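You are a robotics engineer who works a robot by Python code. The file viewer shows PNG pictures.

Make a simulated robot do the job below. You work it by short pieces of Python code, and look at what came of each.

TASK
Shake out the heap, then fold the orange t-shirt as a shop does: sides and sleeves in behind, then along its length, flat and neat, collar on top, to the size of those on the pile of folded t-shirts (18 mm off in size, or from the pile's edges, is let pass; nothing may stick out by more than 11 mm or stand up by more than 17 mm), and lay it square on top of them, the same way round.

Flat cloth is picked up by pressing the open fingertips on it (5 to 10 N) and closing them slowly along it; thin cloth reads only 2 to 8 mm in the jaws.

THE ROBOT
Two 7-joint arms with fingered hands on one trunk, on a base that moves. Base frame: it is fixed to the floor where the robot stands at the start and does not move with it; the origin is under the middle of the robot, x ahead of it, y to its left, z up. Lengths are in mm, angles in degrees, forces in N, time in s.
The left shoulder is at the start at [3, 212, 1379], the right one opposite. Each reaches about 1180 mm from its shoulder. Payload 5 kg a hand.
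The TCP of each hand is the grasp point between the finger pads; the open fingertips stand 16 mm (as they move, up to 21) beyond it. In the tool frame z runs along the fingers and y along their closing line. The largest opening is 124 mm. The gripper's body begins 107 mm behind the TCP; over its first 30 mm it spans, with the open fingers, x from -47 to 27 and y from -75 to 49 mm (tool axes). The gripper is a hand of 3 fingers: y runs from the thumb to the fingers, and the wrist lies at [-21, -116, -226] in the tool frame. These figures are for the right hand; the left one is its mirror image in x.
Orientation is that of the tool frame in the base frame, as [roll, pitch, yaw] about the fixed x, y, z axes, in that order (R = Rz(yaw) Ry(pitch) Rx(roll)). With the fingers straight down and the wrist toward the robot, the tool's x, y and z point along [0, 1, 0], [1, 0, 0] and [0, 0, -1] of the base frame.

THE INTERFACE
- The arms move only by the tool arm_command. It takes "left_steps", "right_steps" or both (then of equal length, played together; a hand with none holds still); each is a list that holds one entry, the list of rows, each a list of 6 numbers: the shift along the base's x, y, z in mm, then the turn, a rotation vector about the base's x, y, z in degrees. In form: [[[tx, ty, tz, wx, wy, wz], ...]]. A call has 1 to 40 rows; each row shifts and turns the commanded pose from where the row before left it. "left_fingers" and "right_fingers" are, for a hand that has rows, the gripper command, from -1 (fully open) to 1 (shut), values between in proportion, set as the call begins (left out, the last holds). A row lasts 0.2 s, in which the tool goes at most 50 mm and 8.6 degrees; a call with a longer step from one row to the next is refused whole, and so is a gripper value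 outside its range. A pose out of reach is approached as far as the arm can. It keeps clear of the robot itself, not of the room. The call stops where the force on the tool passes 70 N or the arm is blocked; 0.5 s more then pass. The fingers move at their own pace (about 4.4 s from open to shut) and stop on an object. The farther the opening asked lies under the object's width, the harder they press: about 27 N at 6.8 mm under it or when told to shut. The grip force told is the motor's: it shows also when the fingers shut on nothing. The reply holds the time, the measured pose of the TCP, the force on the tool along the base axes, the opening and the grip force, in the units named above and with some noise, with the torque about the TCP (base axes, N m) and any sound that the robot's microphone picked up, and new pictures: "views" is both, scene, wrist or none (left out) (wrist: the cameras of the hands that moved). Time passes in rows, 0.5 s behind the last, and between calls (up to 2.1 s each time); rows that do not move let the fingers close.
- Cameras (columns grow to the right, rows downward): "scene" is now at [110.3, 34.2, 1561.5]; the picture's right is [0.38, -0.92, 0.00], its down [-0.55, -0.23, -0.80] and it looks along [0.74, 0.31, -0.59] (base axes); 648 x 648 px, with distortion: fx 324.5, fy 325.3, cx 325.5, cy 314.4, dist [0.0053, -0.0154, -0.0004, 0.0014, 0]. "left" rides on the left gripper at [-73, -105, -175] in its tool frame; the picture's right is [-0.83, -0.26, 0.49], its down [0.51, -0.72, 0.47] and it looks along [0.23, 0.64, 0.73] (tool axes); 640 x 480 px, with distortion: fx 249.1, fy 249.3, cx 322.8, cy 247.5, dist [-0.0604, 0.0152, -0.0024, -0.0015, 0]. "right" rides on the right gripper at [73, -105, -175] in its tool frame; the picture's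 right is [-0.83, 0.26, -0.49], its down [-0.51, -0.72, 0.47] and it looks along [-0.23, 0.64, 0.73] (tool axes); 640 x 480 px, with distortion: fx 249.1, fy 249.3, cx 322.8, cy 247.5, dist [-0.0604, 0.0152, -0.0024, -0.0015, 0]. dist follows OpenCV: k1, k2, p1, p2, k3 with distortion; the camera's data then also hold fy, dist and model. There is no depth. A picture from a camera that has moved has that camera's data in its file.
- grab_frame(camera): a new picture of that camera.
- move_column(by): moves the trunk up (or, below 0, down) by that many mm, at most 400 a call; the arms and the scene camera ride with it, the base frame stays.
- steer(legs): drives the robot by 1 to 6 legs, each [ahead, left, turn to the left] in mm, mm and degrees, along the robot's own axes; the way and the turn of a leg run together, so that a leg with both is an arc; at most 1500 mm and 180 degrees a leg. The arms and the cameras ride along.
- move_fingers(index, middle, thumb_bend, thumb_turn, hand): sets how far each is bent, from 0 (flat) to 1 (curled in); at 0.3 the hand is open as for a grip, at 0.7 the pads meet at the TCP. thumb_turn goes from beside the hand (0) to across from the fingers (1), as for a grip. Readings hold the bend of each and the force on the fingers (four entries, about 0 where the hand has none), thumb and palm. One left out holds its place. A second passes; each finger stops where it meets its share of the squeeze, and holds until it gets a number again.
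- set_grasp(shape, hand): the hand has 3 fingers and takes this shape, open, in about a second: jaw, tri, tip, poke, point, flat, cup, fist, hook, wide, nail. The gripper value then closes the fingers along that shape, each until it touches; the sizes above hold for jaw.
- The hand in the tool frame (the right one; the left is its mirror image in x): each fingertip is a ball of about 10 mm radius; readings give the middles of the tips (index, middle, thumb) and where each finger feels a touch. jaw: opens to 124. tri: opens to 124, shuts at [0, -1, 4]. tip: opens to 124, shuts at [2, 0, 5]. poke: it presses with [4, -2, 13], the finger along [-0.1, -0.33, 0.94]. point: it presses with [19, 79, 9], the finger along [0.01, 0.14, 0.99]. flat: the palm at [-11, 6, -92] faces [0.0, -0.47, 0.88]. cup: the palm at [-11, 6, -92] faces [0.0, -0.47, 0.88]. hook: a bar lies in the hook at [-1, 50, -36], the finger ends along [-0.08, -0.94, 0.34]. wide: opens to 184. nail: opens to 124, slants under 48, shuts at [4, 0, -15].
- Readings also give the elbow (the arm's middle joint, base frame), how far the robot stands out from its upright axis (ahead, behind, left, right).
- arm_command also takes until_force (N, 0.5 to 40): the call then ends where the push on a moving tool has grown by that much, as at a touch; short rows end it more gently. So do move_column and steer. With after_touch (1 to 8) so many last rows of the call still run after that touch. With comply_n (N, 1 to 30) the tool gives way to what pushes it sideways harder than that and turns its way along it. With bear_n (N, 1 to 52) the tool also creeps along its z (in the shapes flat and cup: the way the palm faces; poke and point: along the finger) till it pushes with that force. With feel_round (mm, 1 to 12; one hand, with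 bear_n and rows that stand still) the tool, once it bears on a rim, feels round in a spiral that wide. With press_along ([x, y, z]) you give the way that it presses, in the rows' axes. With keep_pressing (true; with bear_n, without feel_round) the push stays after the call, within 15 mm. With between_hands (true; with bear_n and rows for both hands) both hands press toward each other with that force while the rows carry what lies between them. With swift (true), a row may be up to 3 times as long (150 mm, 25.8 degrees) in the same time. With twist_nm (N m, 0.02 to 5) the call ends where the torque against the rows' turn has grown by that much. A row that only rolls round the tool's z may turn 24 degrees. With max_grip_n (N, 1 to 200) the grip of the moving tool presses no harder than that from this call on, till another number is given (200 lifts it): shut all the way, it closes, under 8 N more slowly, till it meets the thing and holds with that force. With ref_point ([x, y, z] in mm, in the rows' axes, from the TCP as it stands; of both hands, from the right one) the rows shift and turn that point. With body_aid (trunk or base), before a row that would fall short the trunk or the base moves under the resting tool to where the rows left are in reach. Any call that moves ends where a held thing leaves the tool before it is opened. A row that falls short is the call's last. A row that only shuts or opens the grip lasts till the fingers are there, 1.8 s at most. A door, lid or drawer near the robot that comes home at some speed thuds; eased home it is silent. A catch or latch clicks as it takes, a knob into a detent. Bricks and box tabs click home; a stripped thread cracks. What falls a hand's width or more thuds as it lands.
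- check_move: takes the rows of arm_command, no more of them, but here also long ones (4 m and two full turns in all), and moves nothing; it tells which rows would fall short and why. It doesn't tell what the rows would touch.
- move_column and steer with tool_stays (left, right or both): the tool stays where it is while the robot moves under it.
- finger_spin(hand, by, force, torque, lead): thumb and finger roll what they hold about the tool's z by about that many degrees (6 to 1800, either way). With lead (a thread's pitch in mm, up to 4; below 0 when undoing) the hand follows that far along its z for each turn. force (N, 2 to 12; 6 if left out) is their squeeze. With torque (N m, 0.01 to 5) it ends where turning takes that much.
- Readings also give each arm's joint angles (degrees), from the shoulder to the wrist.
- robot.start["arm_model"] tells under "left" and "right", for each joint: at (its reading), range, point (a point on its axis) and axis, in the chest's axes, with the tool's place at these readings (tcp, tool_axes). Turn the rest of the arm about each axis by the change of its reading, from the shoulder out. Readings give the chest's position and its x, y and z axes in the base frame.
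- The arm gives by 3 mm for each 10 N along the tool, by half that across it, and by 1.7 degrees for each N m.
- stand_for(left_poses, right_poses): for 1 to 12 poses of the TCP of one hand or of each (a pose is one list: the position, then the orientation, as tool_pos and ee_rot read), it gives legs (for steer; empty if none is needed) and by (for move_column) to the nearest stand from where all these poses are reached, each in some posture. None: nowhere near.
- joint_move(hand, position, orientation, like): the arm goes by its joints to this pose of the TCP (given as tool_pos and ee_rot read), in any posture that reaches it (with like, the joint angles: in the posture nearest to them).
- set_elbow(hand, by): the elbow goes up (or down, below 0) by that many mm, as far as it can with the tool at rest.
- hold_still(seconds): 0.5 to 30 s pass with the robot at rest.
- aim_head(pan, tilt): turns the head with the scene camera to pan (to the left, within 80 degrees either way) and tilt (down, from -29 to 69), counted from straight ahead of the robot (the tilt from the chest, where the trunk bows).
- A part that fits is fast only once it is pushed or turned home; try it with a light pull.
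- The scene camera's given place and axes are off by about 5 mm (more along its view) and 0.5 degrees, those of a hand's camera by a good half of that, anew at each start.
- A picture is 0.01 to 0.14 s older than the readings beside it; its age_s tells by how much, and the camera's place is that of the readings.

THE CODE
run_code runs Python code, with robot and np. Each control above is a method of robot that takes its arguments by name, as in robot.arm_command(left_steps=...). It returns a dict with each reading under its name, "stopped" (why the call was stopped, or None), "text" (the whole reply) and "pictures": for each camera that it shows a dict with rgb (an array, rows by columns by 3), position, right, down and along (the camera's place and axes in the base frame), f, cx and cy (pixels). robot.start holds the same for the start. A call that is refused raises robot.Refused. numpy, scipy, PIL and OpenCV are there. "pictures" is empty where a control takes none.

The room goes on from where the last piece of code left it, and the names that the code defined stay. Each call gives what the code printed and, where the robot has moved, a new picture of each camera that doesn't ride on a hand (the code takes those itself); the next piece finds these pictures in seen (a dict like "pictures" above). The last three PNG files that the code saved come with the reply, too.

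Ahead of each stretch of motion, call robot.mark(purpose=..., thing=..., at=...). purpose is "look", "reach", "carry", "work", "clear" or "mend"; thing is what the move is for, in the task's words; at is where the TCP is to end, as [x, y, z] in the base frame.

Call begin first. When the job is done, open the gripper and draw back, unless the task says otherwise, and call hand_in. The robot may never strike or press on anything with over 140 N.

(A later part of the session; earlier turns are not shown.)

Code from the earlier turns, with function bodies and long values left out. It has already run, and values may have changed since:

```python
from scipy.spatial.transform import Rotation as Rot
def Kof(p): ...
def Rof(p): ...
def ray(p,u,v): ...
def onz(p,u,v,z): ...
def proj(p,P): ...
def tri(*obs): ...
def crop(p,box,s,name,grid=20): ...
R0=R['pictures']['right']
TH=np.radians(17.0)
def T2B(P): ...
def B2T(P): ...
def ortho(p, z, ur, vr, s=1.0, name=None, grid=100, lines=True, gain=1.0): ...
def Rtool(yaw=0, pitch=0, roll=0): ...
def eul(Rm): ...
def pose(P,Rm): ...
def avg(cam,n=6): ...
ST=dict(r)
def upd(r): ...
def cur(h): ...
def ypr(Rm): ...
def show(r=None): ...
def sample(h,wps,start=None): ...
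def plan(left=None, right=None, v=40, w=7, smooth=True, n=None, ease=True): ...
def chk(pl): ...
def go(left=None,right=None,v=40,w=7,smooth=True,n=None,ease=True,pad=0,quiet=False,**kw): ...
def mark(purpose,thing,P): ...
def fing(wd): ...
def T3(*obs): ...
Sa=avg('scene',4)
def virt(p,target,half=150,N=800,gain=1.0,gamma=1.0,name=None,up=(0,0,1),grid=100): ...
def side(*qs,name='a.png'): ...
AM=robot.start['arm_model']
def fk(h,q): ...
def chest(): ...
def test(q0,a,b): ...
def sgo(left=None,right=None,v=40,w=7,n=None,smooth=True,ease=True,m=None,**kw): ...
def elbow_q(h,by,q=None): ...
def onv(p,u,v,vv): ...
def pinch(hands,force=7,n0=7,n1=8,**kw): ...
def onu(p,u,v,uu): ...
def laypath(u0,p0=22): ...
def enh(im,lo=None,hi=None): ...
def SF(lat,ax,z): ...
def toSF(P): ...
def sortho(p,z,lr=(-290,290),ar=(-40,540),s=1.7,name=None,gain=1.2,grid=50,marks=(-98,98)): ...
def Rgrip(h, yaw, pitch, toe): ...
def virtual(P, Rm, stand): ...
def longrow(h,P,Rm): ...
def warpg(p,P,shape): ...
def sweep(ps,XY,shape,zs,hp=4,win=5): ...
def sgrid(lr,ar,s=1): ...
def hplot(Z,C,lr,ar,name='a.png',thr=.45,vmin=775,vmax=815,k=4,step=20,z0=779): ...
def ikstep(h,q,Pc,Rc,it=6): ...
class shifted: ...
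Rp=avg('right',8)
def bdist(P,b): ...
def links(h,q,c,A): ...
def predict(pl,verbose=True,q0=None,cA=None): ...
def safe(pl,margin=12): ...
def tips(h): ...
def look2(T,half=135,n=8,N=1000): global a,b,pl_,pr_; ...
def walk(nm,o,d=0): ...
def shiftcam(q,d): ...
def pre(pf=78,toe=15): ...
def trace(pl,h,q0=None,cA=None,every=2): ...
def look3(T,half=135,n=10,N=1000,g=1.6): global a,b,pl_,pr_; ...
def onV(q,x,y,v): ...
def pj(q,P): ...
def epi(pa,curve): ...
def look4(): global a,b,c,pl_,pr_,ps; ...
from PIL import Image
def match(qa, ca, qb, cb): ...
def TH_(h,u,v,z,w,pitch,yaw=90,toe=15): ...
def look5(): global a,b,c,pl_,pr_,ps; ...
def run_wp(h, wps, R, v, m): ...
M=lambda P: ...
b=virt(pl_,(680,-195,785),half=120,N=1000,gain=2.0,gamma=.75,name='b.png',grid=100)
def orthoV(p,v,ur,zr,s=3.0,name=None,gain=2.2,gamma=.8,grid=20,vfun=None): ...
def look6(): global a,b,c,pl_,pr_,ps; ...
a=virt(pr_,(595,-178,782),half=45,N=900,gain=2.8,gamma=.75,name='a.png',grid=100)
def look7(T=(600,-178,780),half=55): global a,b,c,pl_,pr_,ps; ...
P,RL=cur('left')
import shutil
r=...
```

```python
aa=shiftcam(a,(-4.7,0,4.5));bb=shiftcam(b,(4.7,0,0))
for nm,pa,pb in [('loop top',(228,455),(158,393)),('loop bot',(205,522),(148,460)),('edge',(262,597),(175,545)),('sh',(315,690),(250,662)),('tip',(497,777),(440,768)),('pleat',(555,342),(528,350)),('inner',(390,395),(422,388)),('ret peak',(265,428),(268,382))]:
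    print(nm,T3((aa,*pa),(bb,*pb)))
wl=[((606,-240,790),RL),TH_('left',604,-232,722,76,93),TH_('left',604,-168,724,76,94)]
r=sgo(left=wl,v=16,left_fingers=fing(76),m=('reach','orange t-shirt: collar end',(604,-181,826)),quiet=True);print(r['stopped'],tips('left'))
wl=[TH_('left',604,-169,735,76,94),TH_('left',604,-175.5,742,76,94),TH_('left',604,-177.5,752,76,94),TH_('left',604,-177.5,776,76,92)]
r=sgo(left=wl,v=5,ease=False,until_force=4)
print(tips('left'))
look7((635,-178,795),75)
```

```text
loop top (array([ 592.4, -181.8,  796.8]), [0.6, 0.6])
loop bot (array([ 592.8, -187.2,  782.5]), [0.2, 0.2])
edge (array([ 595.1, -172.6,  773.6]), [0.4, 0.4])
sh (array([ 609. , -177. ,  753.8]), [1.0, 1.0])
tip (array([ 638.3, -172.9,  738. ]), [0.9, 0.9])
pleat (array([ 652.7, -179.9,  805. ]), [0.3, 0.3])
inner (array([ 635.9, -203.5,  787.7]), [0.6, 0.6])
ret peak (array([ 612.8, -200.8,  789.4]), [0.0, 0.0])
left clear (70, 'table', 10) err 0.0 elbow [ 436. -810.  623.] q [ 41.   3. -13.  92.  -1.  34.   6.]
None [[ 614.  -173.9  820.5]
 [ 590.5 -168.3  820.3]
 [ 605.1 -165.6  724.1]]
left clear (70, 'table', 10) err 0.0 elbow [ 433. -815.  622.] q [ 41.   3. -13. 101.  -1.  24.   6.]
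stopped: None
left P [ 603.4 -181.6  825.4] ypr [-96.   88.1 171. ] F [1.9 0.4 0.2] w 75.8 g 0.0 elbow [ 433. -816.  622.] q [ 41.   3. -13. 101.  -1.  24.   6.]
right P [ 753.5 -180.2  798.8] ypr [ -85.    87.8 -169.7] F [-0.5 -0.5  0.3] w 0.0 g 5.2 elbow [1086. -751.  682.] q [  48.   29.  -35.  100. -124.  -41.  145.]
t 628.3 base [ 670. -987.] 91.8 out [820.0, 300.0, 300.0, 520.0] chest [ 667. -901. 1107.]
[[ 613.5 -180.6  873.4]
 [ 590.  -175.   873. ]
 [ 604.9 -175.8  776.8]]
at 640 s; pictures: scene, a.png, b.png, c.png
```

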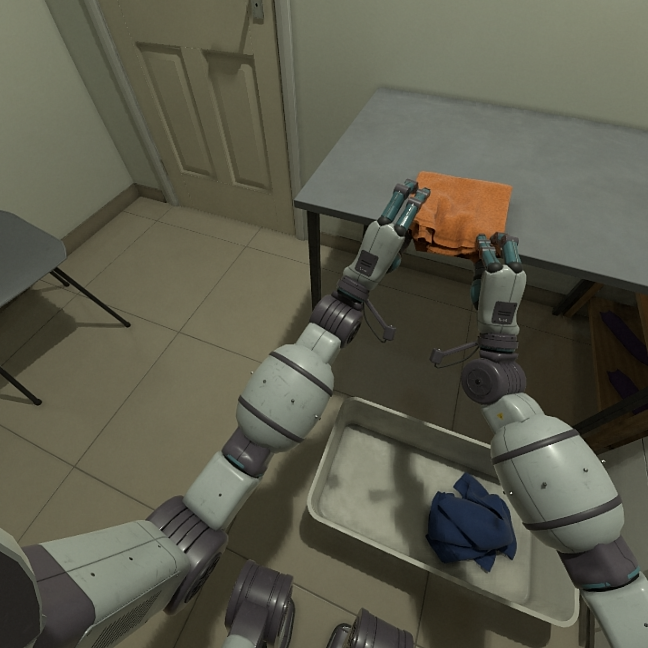

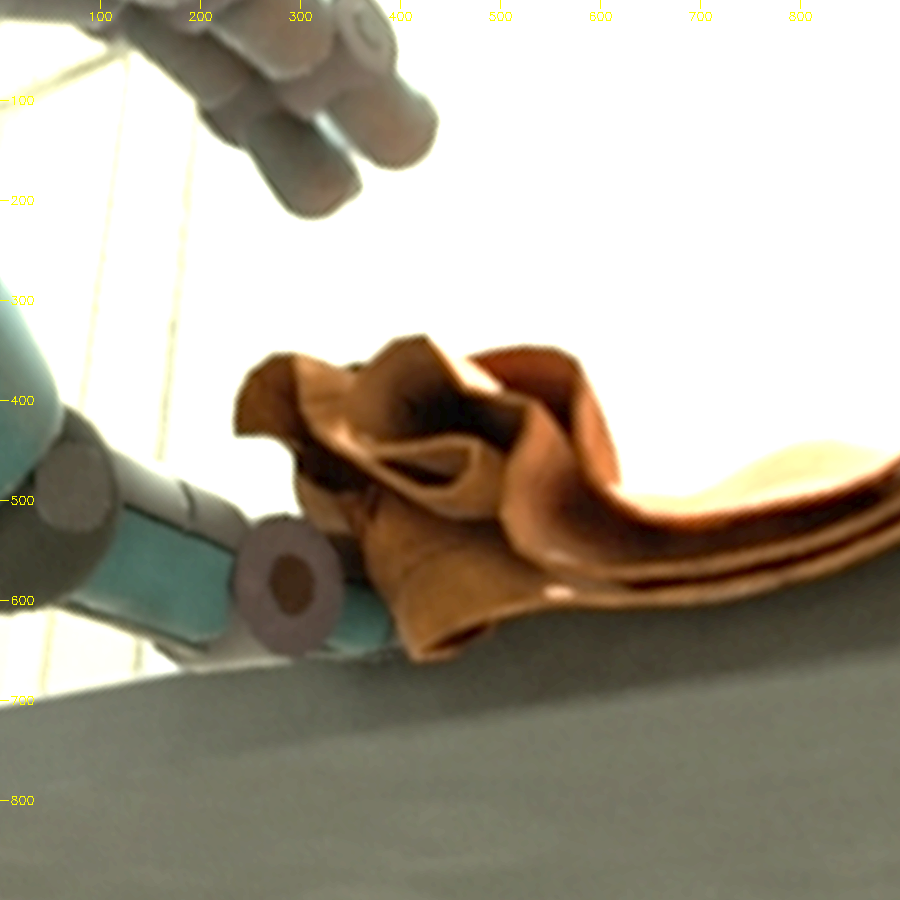

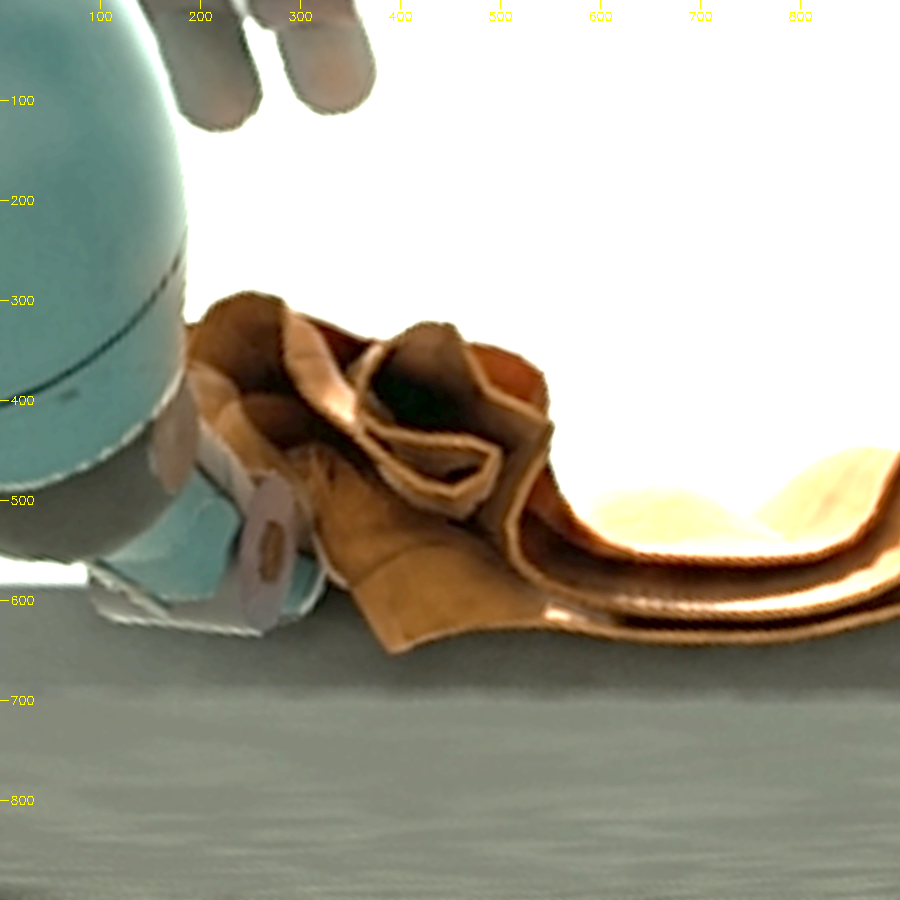

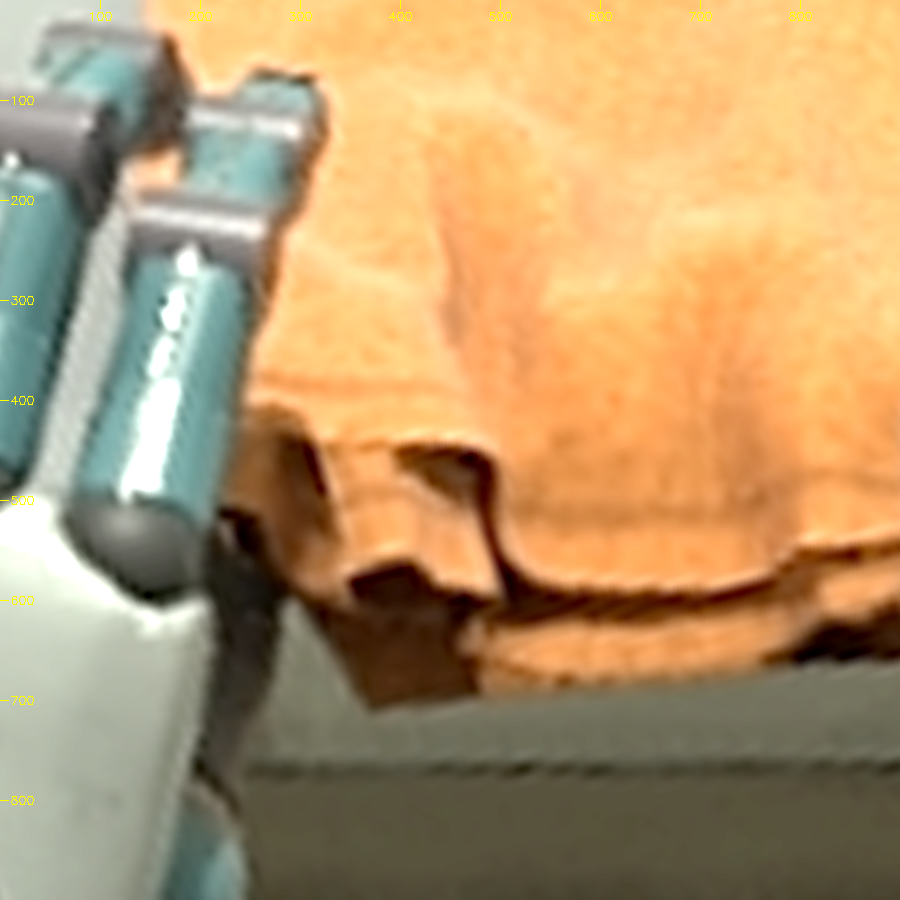

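```python
r=sgo(left=[((603.5,-180.5,800),Rgrip('left',90,87,15))],n=13,ease=False,pad=4,left_fingers=1,max_grip_n=12,m=('reach','orange t-shirt: pinch the collar end',(603.5,-180.5,800)))
print(tips('left'),ST['left_fingertips'])
look7((635,-178,795),75)
```

```text
left clear (80, 'table', 10) err 0.0 elbow [ 432. -825.  620.] q [ 40.   4. -13. 102.  -0.  20.   6.]
stopped: None
left P [ 603.8 -179.7  799. ] ypr [ 88.1  87.3 -13. ] F [2.1 0.1 0.3] w 0.0 g 12.2 elbow [ 433. -825.  620.] q [ 40.   4. -13. 101.  -0.  20.   6.]
right P [ 753.6 -180.1  798.7] ypr [ -85.1   87.8 -169.7] F [-0.3 -0.7  0.3] w 0.0 g 5.2 elbow [1086. -751.  682.] q [  48.   29.  -35.  100. -124.  -41.  145.]
t 645.9 base [ 670. -987.] 91.8 out [830.0, 300.0, 300.0, 520.0] chest [ 667. -901. 1107.]
[[ 614.2 -176.6  806.1]
 [ 590.6 -170.8  803.6]
 [ 604.8 -175.   784. ]] [[-9.3, 7.3, 5.3], [15.0, 5.0, 5.0], [0.5, -14.8, 5.5]]
at 655 s; pictures: scene, a.png, b.png, c.png
```

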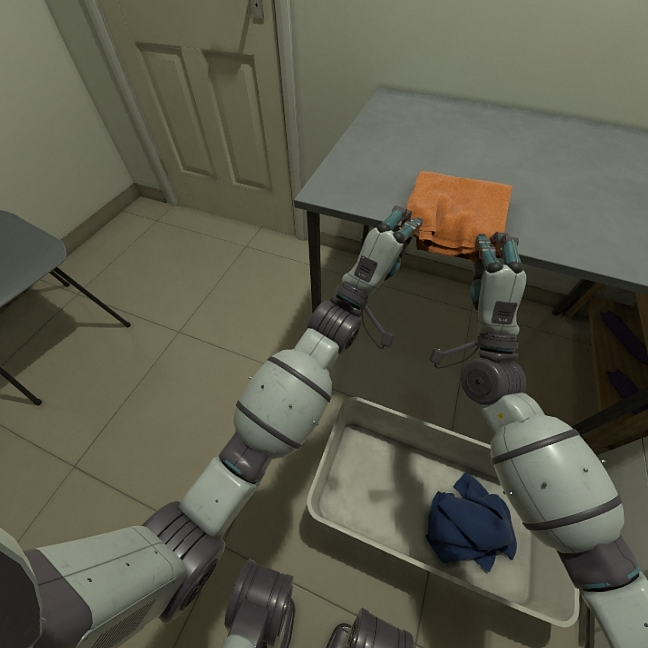

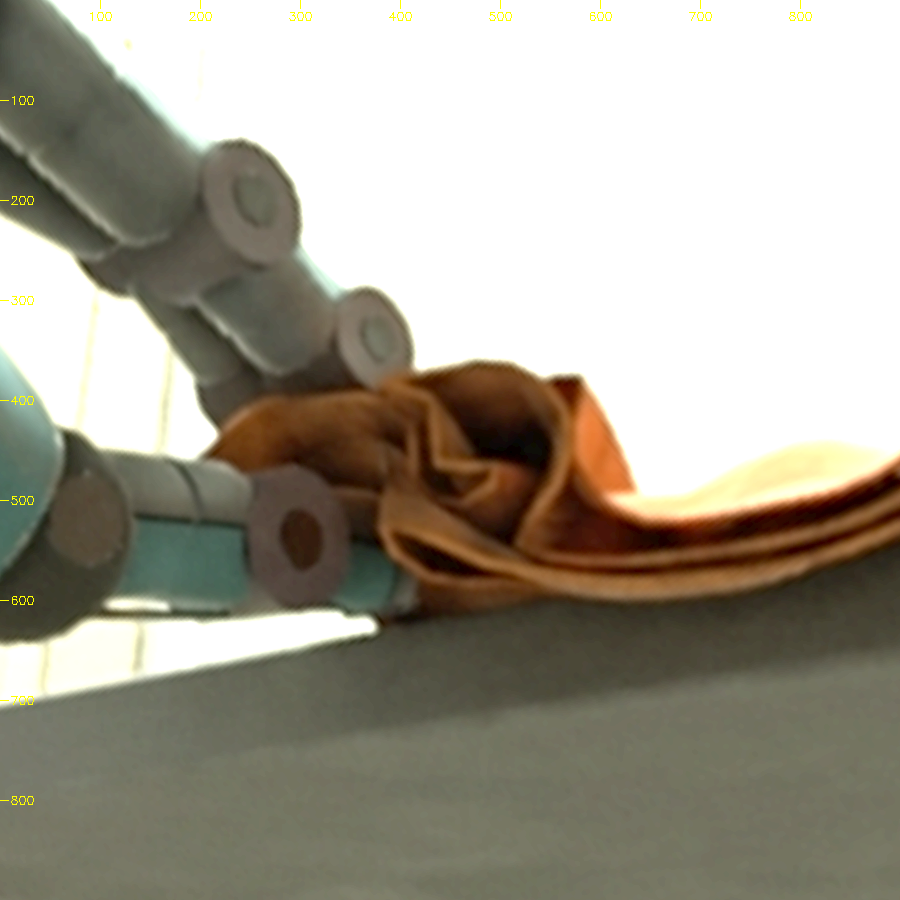

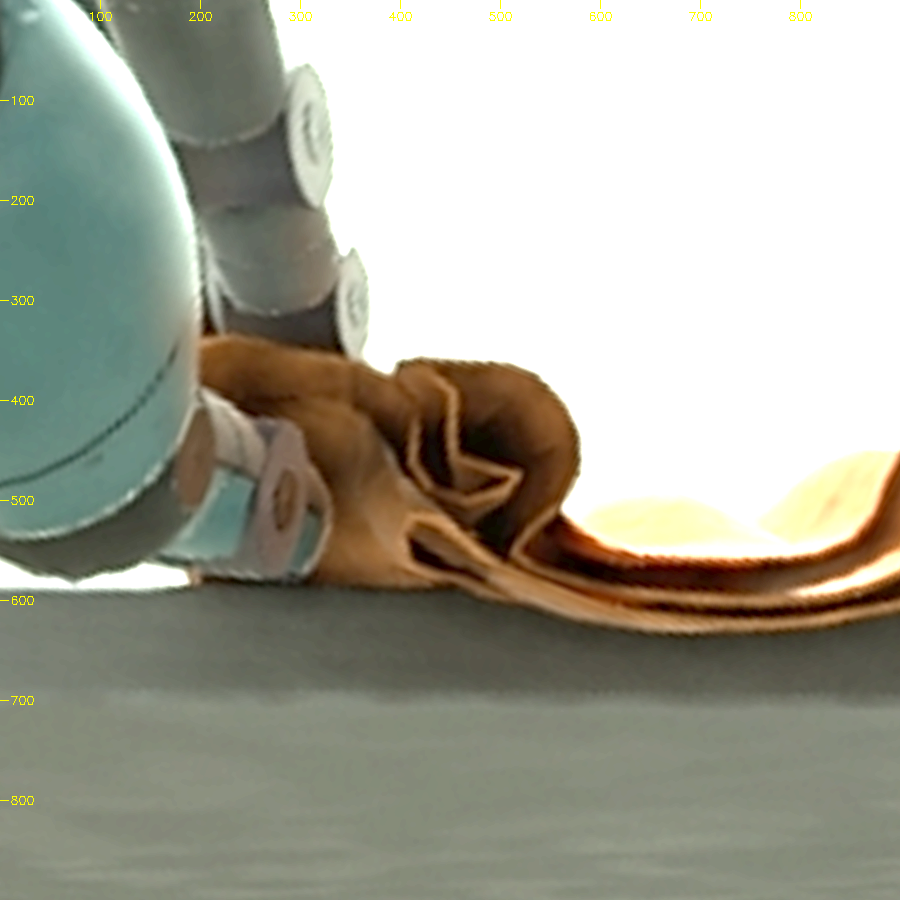

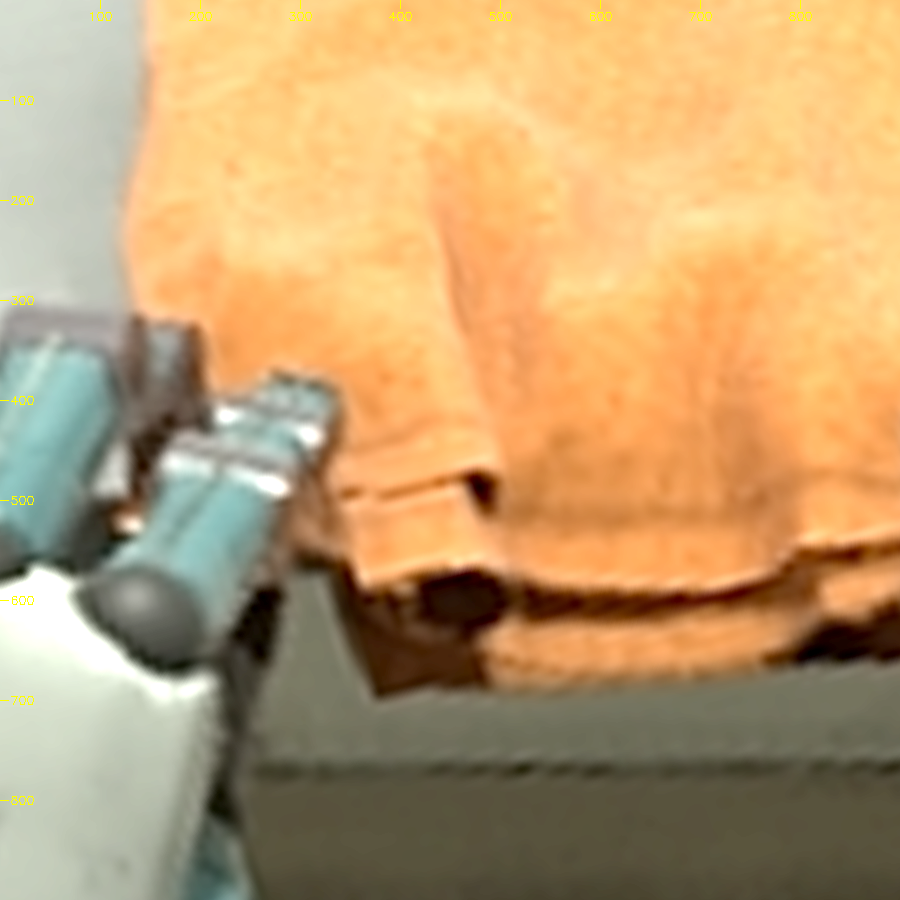

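```python
path=[(-183,806,88),(-172,850,72),(-140,920,48)]
wl=[((603,v,z),Rgrip('left',90,min(p,86),15)) for v,z,p in path];wr=[((754,v,z),Rgrip('right',90,p,15)) for v,z,p in path]
r=sgo(wl,wr,v=16,w=4.5,m=('carry','orange t-shirt',(754,-80,1062)))
for h in ('left','right'): print(h,ST[h+'_width'],ST[h+'_grip_force'],ST[h+'_fingertips'])
look3((680,-120,890),half=140,g=1.8)
```

```text
left clear (81, 'table', 10) err 0.0 elbow [ 452. -681.  664.] q [ 58.   0. -11. 118.   5. -53.  12.]
right clear (76, 'chest', 2) err 0.0 elbow [1161. -620.  806.] q [ 72.  40. -40. 121.  -4. -53.  64.]
stopped: None
left P [ 603.  -140.2  920.2] ypr [ 89.7  47.9 -14.7] F [ 1.5  0.1 -0.2] w 0.0 g 12.0 elbow [ 381. -668.  676.] q [ 60.   9. -18. 118.   2. -53.  24.]
right P [ 754.6 -139.9  920. ] ypr [89.9 48.  15. ] F [-0.7 -0.4  0.3] w 0.0 g 6.1 elbow [1158. -622.  801.] q [ 72.  40. -39. 121.  -4. -53.  64.]
t 657.6 base [ 670. -987.] 91.8 out [870.0, 300.0, 350.0, 590.0] chest [ 667. -901. 1106.]
left 0.0 12.0 [[-9.3, 5.8, 6.3], [15.0, 5.0, 5.0], [0.5, -14.8, 5.5]]
right 0.0 6.1 [[9.3, 4.1, 4.4], [-16.5, 3.9, 5.4], [-0.6, -18.9, 5.0]]
at 658 s; pictures: scene, a.png, b.png
```

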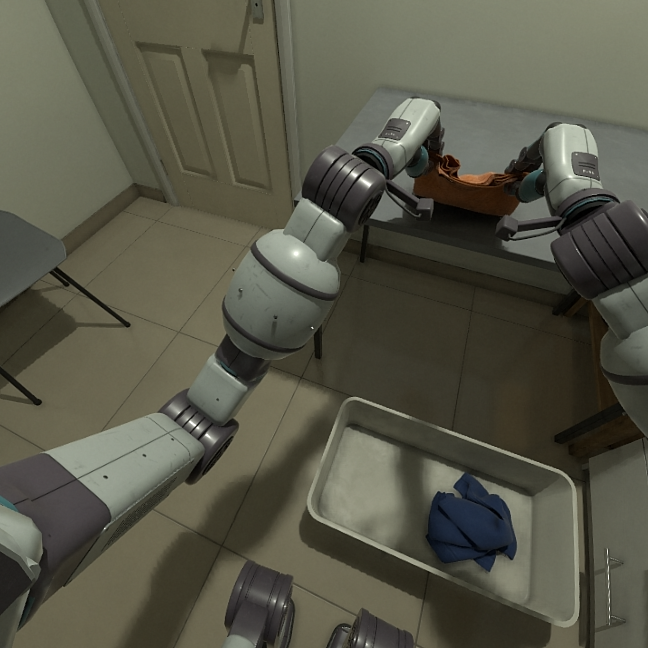

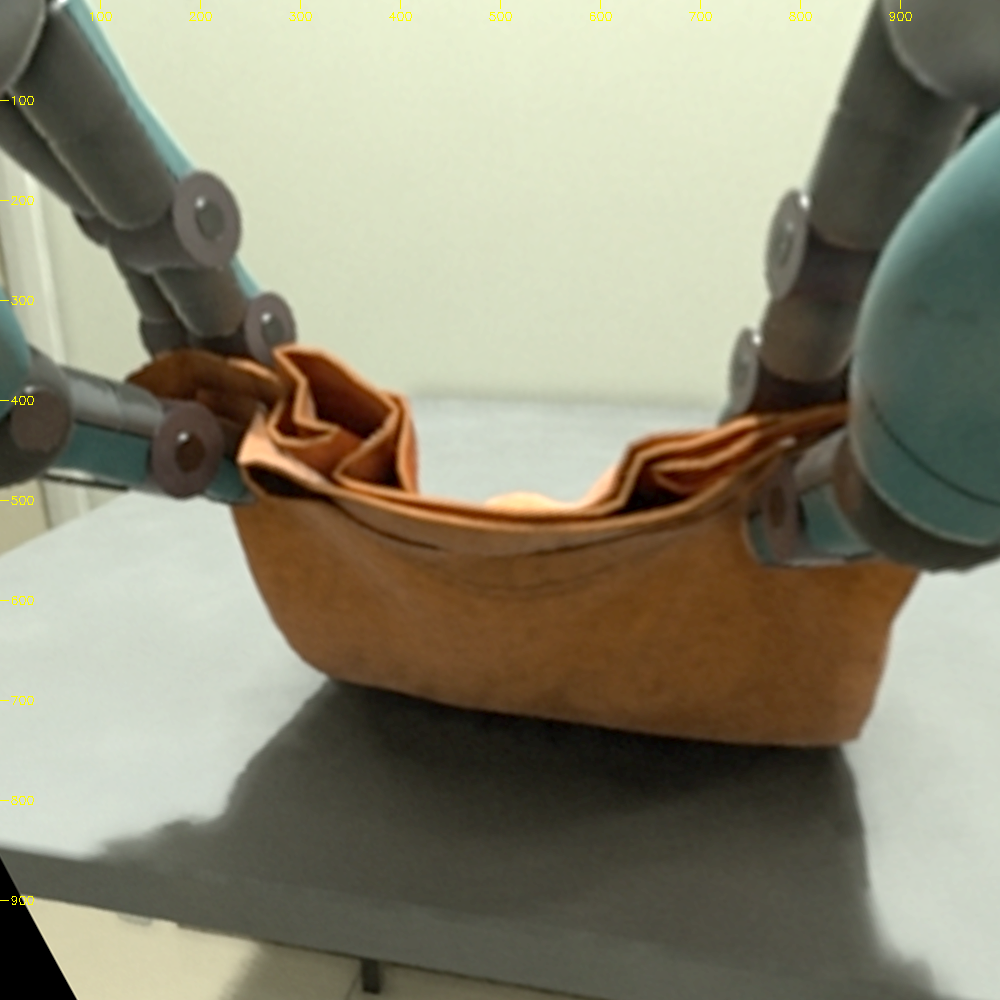

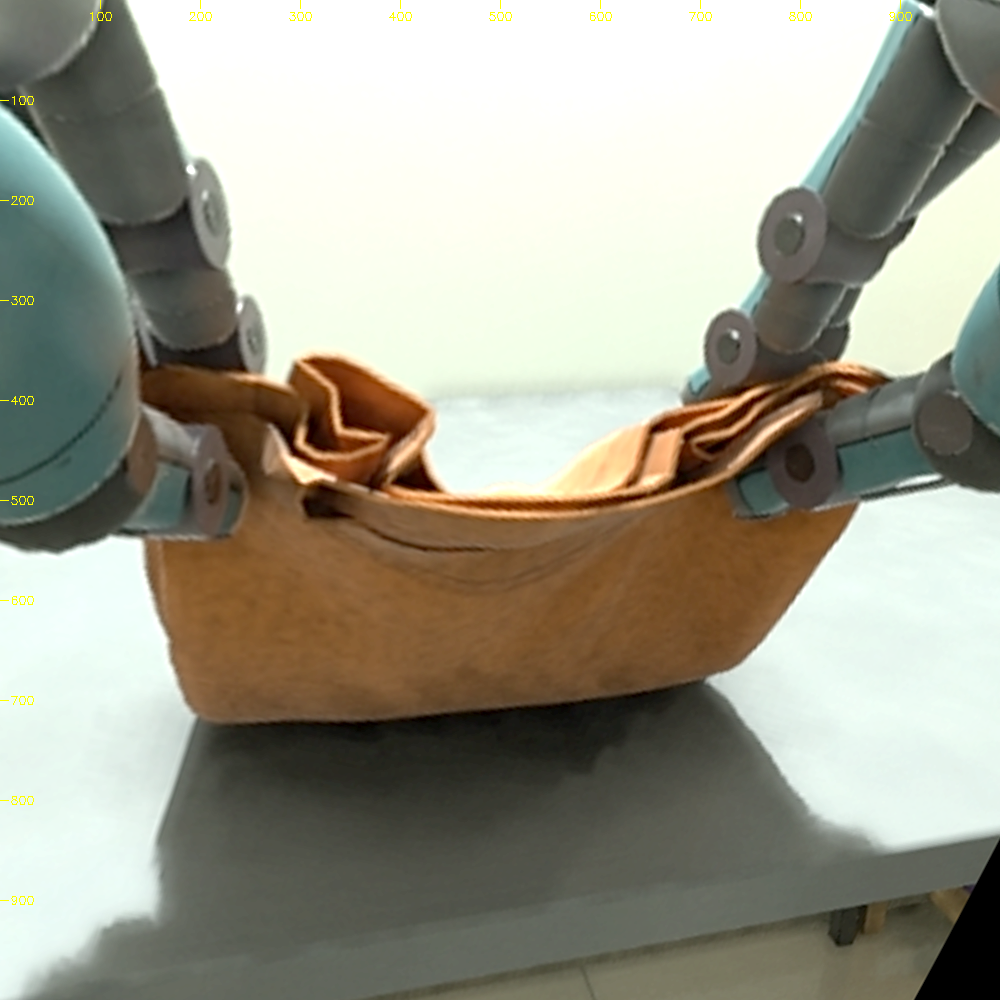

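```python
path=[(-98,995,24),(-80,1062,8)]
wl=[((602,v,z),Rgrip('left',90,p,15)) for v,z,p in path];wr=[((755,v,z),Rgrip('right',90,p,15)) for v,z,p in path]
r=sgo(wl,wr,v=16,w=4,m=('carry','orange t-shirt',(755,-80,1062)))
for h in ('left','right'): print(h,ST[h+'_width'],ST[h+'_grip_force'],ST[h+'_fingertips'])
look3((680,-80,1010),half=125,g=1.8)
ps=avg('scene',20);_=orthoV(ps,-87,(540,820),(820,1110),s=3.4,name='c.png')
```

```text
left clear (173, 'table', 10) err 0.0 elbow [ 383. -456.  905.] q [  98.    9.  -20.   92.   26. -100.   31.]
right clear (79, 'chest', 2) err 0.0 elbow [1089. -462.  983.] q [107.  30. -40.  95.  47. -89.  48.]
stopped: None
left P [ 602.   -79.8 1061.4] ypr [ 90.2   7.9 -15.2] F [ 1.   0.8 -1. ] w 0.0 g 12.0 elbow [ 349. -457.  921.] q [100.  13. -26.  92.  32. -98.  36.]
right P [ 754.7  -80.2 1061.9] ypr [90.1  8.  14.9] F [-0.3 -0.1 -0.1] w 0.0 g 5.6 elbow [1086. -462.  981.] q [106.  30. -40.  95.  47. -89.  47.]
t 660.6 base [ 670. -987.] 91.8 out [960.0, 300.0, 390.0, 530.0] chest [ 668. -901. 1106.]
left 0.0 12.0 [[-9.3, 5.8, 6.3], [15.2, 3.7, 5.0], [0.5, -14.8, 5.5]]
right 0.0 5.6 [[9.0, 4.8, 5.2], [-16.5, 3.9, 5.4], [-0.2, -17.7, 5.3]]
at 668 s; pictures: scene, a.png, b.png, c.png
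```

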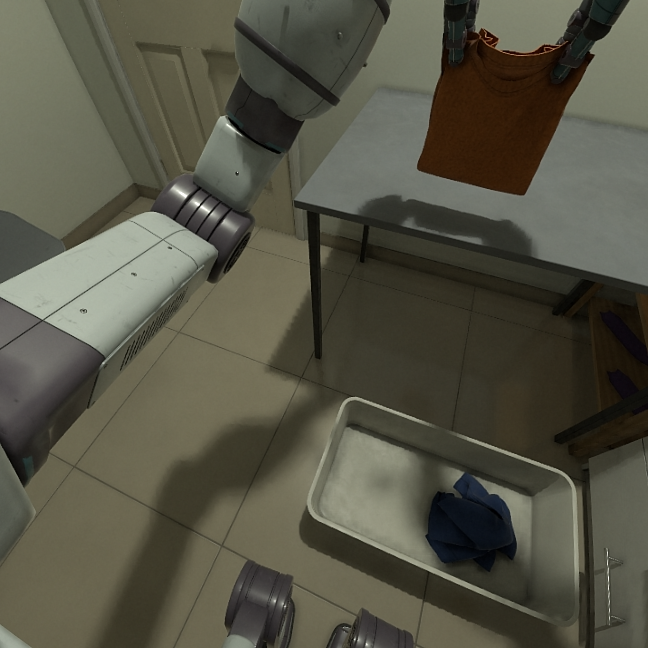

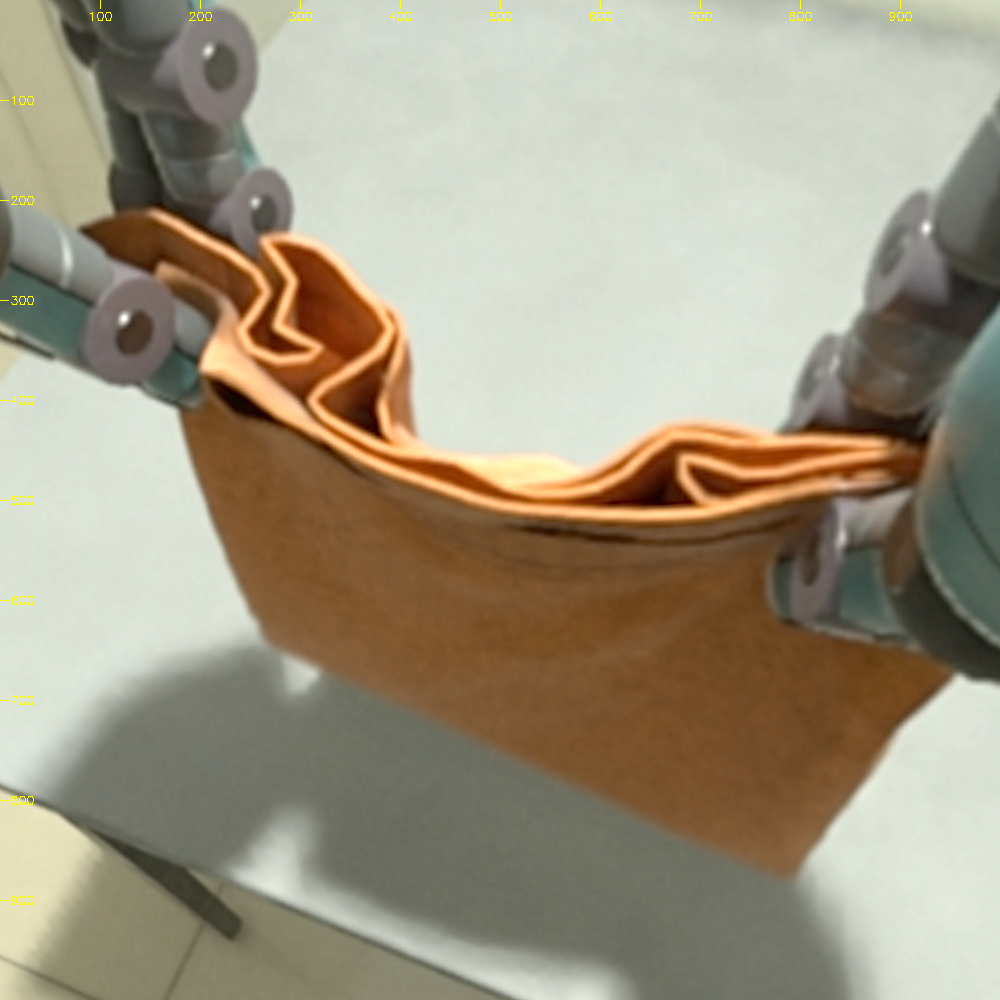

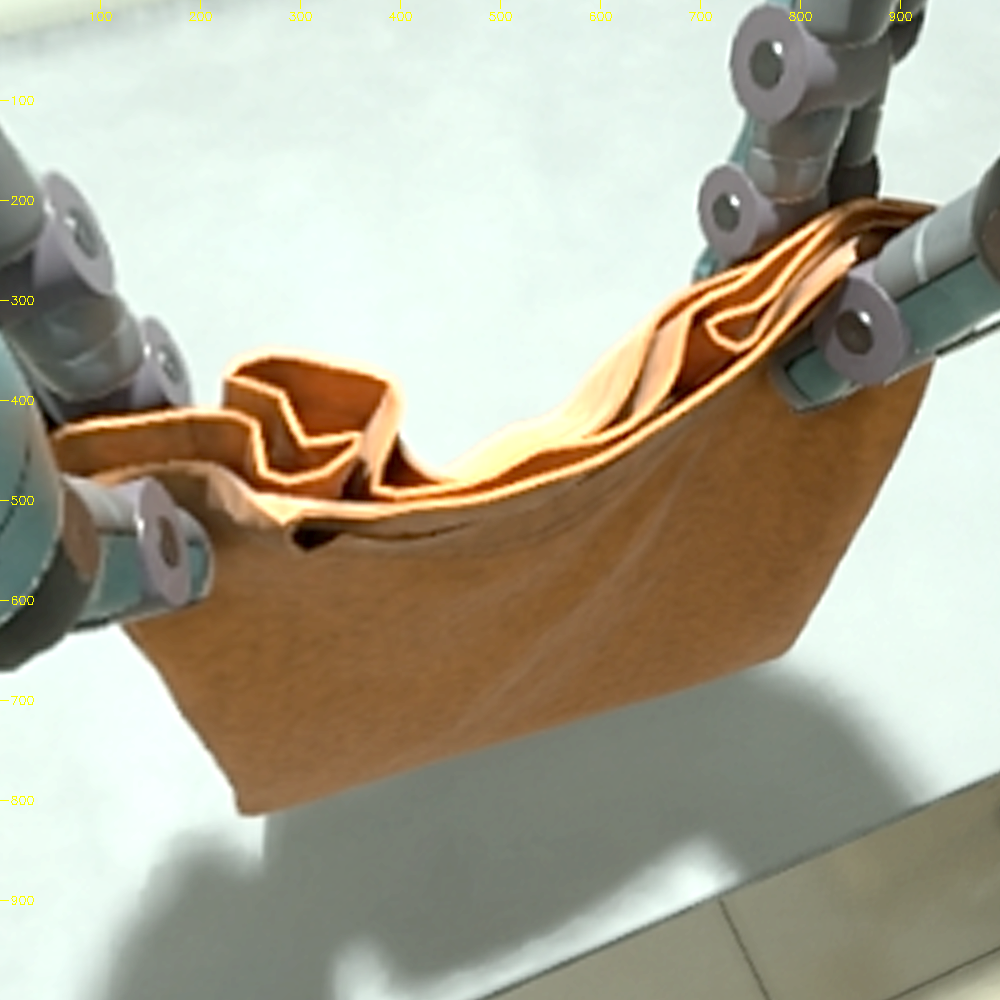

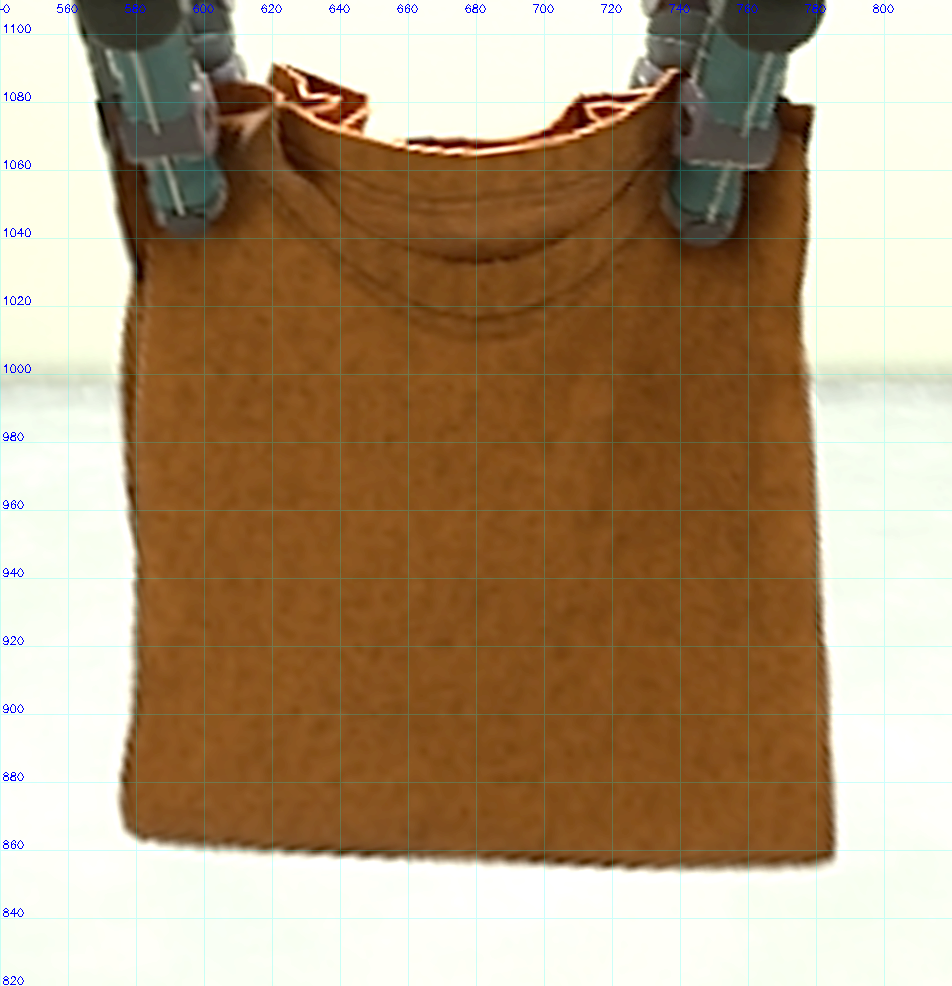

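```python
import inspect
ps=avg('scene',4)
print(B2T(ps['position']),B2T(ps['along']),B2T(ps['right']))
Image.fromarray(ps['rgb']).save('c.png')
for n in ['R0','L0','Rp','Sa']:
    p=globals()[n]; print(n,B2T(p['position']).round(),B2T(p['along']).round(2),p['rgb'].shape)
a=virt(Sa,(1477,-25,833),half=450,N=900,gain=1.3,name='a.png')
b=virt(Rp,(1477,-25,833),half=250,N=900,gain=1.3,name='b.png')
```

```text
[ 636.6288071  -737.03727312 1225.5       ] [-0.21697781  0.54589101 -0.8093    ] [0.9292902  0.36934025 0.        ]
R0 [ 690. -126. 1211.] [ 0.55 -0.41 -0.73] (480, 640, 3)
L0 [ 638.  342. 1286.] [ 0.68  0.03 -0.73] (480, 640, 3)
Rp [ 529. -138. 1105.] [ 0.66 -0.17 -0.73] (480, 640, 3)
Sa [ 218.   32. 1570.] [ 0.85  0.07 -0.53] (648, 648, 3)
at 670 s; pictures: c.png, a.png, b.png
```

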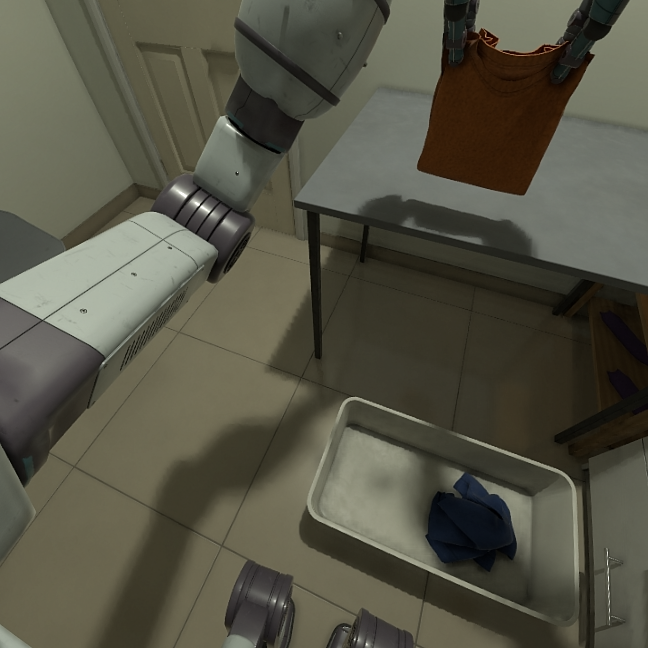

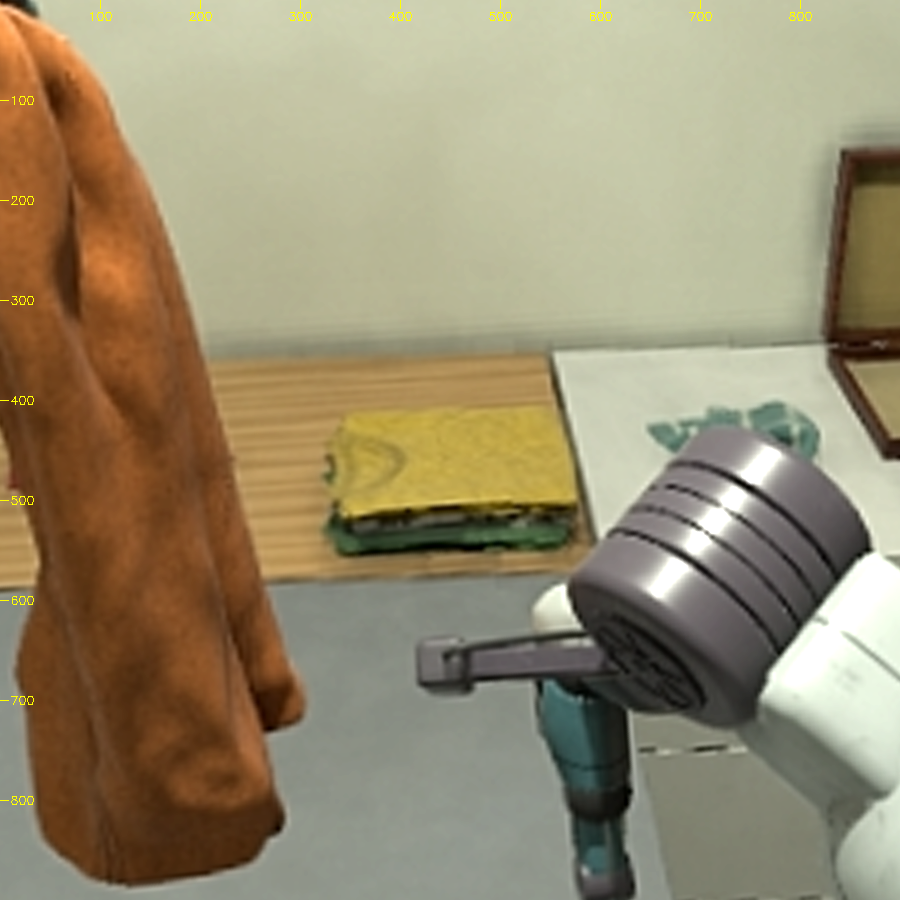

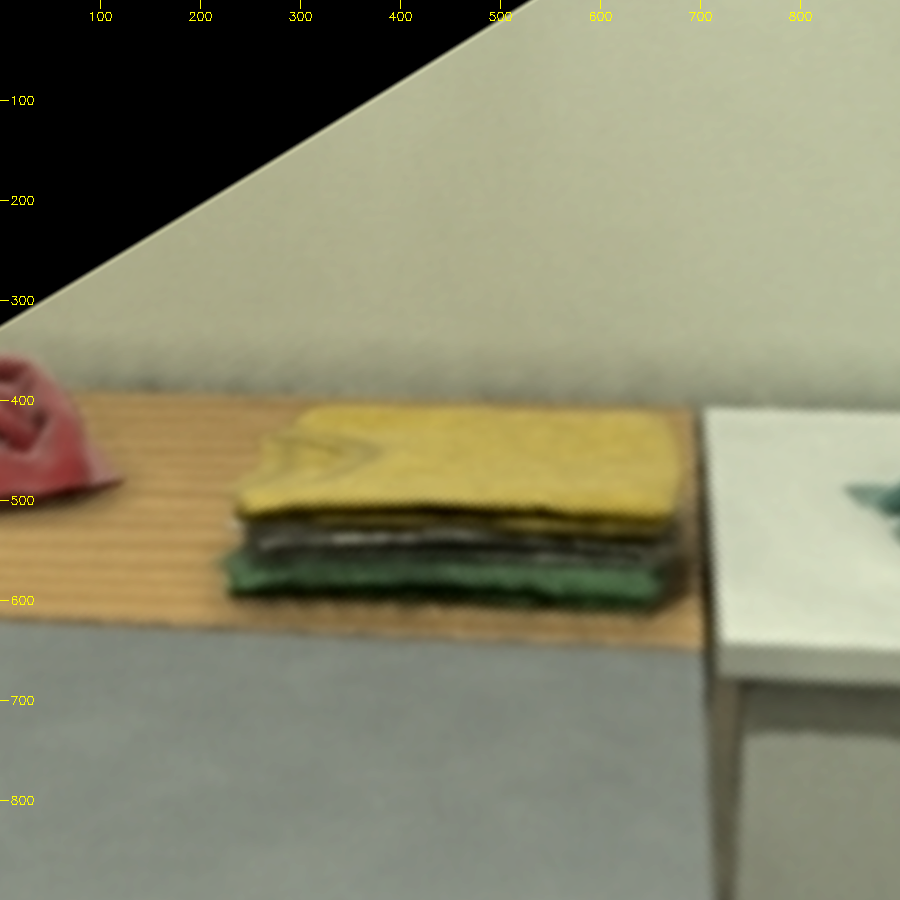

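```python
print(AM['left']['range'],AM['right']['range'])
def stand(bu,bv,hd,dz=0):
    x,y,h0=ST['robot x, y, heading'];c,A=chest()
    Rz=Rot.from_euler('z',hd+np.degrees(TH)-h0,degrees=True).as_matrix()
    o0=np.array([x,y,0.]);o1=T2B([bu,bv,0.])
    f=lambda p:o1+Rz@(np.array(p)-o0)+[0,0,dz]
    poses={h:(B2T(f(ST[h+'_tool_pos'])),Rz@cur(h)[1]) for h in('left','right')}
    return (f(c),Rz@A),poses
def rows_between(P0,R0_,wps,step=25):
    out=[];P=np.array(P0,float);Rm=R0_
    for Pn,Rn in wps:
        Pn=np.array(Pn,float);rv=Rot.from_matrix(Rn@Rm.T).as_rotvec()
        n=int(max(1,np.ceil(np.linalg.norm(Pn-P)/step),np.ceil(np.degrees(np.linalg.norm(rv))/4)))
        out+= [np.r_[T2B((Pn-P)/n),np.degrees(rv)/n] for _ in range(n)]
        P,Rm=Pn,Rn
    return out
def laywps(h,uc=1477,vf=-145,zt=833,pe=10,toe=15):
    u=uc+(-77 if h=='left' else 77)
    path=[(0,235,8),(10,195,8),(55,170,8),(95,135,9),(155,75,10),(195,32,pe)]
    return [((u,vf+d,zt+hh),Rgrip(h,90,p,toe)) for d,hh,p in path]
def simstand(bu,bv,hd,dz=0,**kw):
    cA,poses=stand(bu,bv,hd,dz)
    pl={h+'_steps':[rows_between(*poses[h],laywps(h,**kw))] for h in poses}
    print('stand',bu,bv,hd,dz,kw);predict(pl,cA=cA);return pl,cA
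for st in [(1040,-945,79),(1040,-945,70),(1040,-945,60),(1000,-950,70),(1000,-950,60),(1040,-945,90)]:
    pl,cA=simstand(*st)
```

```text
[[-66.0, 170.0], [-23.0, 147.0], [-147.0, 147.0], [2.0, 144.0], [-164.0, 164.0], [-115.0, 115.0], [-172.0, 172.0]] [[-66.0, 170.0], [-23.0, 147.0], [-147.0, 147.0], [2.0, 144.0], [-164.0, 164.0], [-115.0, 115.0], [-172.0, 172.0]]
stand 1040 -945 79 0 {}
left clear (86, 'pile', 10) err 0.0 elbow [ 968. -355.  972.] q [109.   0. -60.  56.  25. -67.  65.]
right clear (-90, 'lid', 4) err 0.0 elbow [1551. -525.  955.] q [103.  28. -34.  49.  64. -61.  -6.]
stand 1040 -945 70 0 {}
left clear (86, 'pile', 10) err 0.0 elbow [ 941. -315.  979.] q [110.  16. -65.  66.  30. -69.  72.]
right clear (-90, 'lid', 4) err 0.0 elbow [1522. -525.  991.] q [110.  14. -37.  36.  65. -59. -12.]
stand 1040 -945 60 0 {}
left clear (86, 'pile', 10) err 0.0 elbow [ 920. -281.  998.] q [111.  32. -70.  76.  34. -70.  78.]
right clear (-90, 'lid', 4) err 13.8 elbow [1465. -524. 1058.] q [118.  -4. -39.  13.  69. -53. -24.]
stand 1000 -950 70 0 {}
left clear (86, 'pile', 10) err 0.0 elbow [ 949. -330.  980.] q [110.  10. -63.  59.  27. -68.  70.]
right clear (-90, 'lid', 4) err 0.0 elbow [1464. -510. 1039.] q [115.  11. -35.  20.  68. -57. -24.]
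stand 1000 -950 60 0 {}
left clear (86, 'pile', 10) err 0.0 elbow [ 925. -290.  995.] q [111.  27. -68.  69.  32. -70.  77.]
right clear (-90, 'lid', 4) err 34.3 elbow [1416. -524. 1091.] q [122.  -5. -36.   3.  72. -52. -33.]
stand 1040 -945 90 0 {}
left clear (86, 'pile', 10) err 0.0 elbow [ 986. -391. 1064.] q [122. -15. -88.  39.  49. -53.  70.]
right clear (-90, 'lid', 4) err 0.0 elbow [1570. -523.  934.] q [ 94.  44. -26.  59.  65. -63.  -3.]
at 670 s; pictures: none, as the robot has not moved
```

```python
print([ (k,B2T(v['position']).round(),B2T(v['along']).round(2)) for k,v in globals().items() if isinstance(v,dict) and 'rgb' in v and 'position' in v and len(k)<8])
a=virt(Sa,(1650,-550,900),half=450,N=900,gain=1.3,name='a.png')
b=virt(R0,(1650,-550,900),half=450,N=900,gain=1.3,name='b.png')
S0=robot.start['pictures']['scene']
c=virt(S0,(1650,-550,900),half=450,N=900,gain=1.3,name='c.png')
```

```text
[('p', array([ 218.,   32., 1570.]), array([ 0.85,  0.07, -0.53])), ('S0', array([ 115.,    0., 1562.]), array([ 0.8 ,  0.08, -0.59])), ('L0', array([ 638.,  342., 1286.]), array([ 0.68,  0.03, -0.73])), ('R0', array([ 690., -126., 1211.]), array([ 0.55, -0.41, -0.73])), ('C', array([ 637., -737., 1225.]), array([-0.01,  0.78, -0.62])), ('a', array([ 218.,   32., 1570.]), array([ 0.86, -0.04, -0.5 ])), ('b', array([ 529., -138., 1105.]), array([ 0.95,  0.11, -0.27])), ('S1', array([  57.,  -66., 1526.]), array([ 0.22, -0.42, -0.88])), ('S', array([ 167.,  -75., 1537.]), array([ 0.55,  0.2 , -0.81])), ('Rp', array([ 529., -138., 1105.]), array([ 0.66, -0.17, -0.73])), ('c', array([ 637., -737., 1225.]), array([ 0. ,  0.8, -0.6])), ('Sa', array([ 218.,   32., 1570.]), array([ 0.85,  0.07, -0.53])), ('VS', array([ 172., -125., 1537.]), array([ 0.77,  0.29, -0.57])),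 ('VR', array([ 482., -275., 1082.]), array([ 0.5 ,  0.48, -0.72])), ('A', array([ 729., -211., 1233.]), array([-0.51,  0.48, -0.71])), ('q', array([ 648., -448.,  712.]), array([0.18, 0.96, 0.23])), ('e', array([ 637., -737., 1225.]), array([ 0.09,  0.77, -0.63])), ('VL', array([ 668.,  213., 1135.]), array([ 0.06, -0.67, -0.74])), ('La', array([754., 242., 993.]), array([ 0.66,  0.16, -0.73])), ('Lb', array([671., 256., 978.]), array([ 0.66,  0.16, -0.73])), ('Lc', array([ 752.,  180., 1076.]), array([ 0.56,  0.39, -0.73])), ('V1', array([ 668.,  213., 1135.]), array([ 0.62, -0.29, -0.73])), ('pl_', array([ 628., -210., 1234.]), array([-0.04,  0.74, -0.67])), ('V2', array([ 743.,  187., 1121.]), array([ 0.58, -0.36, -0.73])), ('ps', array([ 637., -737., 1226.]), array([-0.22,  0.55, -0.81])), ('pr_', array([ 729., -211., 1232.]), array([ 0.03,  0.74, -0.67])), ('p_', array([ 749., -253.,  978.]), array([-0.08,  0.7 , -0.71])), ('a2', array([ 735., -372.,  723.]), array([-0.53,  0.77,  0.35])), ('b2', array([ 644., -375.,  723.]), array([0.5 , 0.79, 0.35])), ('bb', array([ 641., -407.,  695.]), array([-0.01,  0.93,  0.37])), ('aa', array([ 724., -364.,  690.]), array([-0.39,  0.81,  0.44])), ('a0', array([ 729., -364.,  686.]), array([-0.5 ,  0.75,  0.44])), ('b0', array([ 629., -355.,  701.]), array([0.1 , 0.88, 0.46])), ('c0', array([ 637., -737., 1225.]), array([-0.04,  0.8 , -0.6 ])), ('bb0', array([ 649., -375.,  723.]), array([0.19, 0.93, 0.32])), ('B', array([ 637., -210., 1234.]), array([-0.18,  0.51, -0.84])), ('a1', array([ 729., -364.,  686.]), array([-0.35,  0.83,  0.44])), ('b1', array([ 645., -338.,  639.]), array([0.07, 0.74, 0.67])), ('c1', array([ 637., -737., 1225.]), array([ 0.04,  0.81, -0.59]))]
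at 670 s; pictures: a.png, b.png, c.png
```

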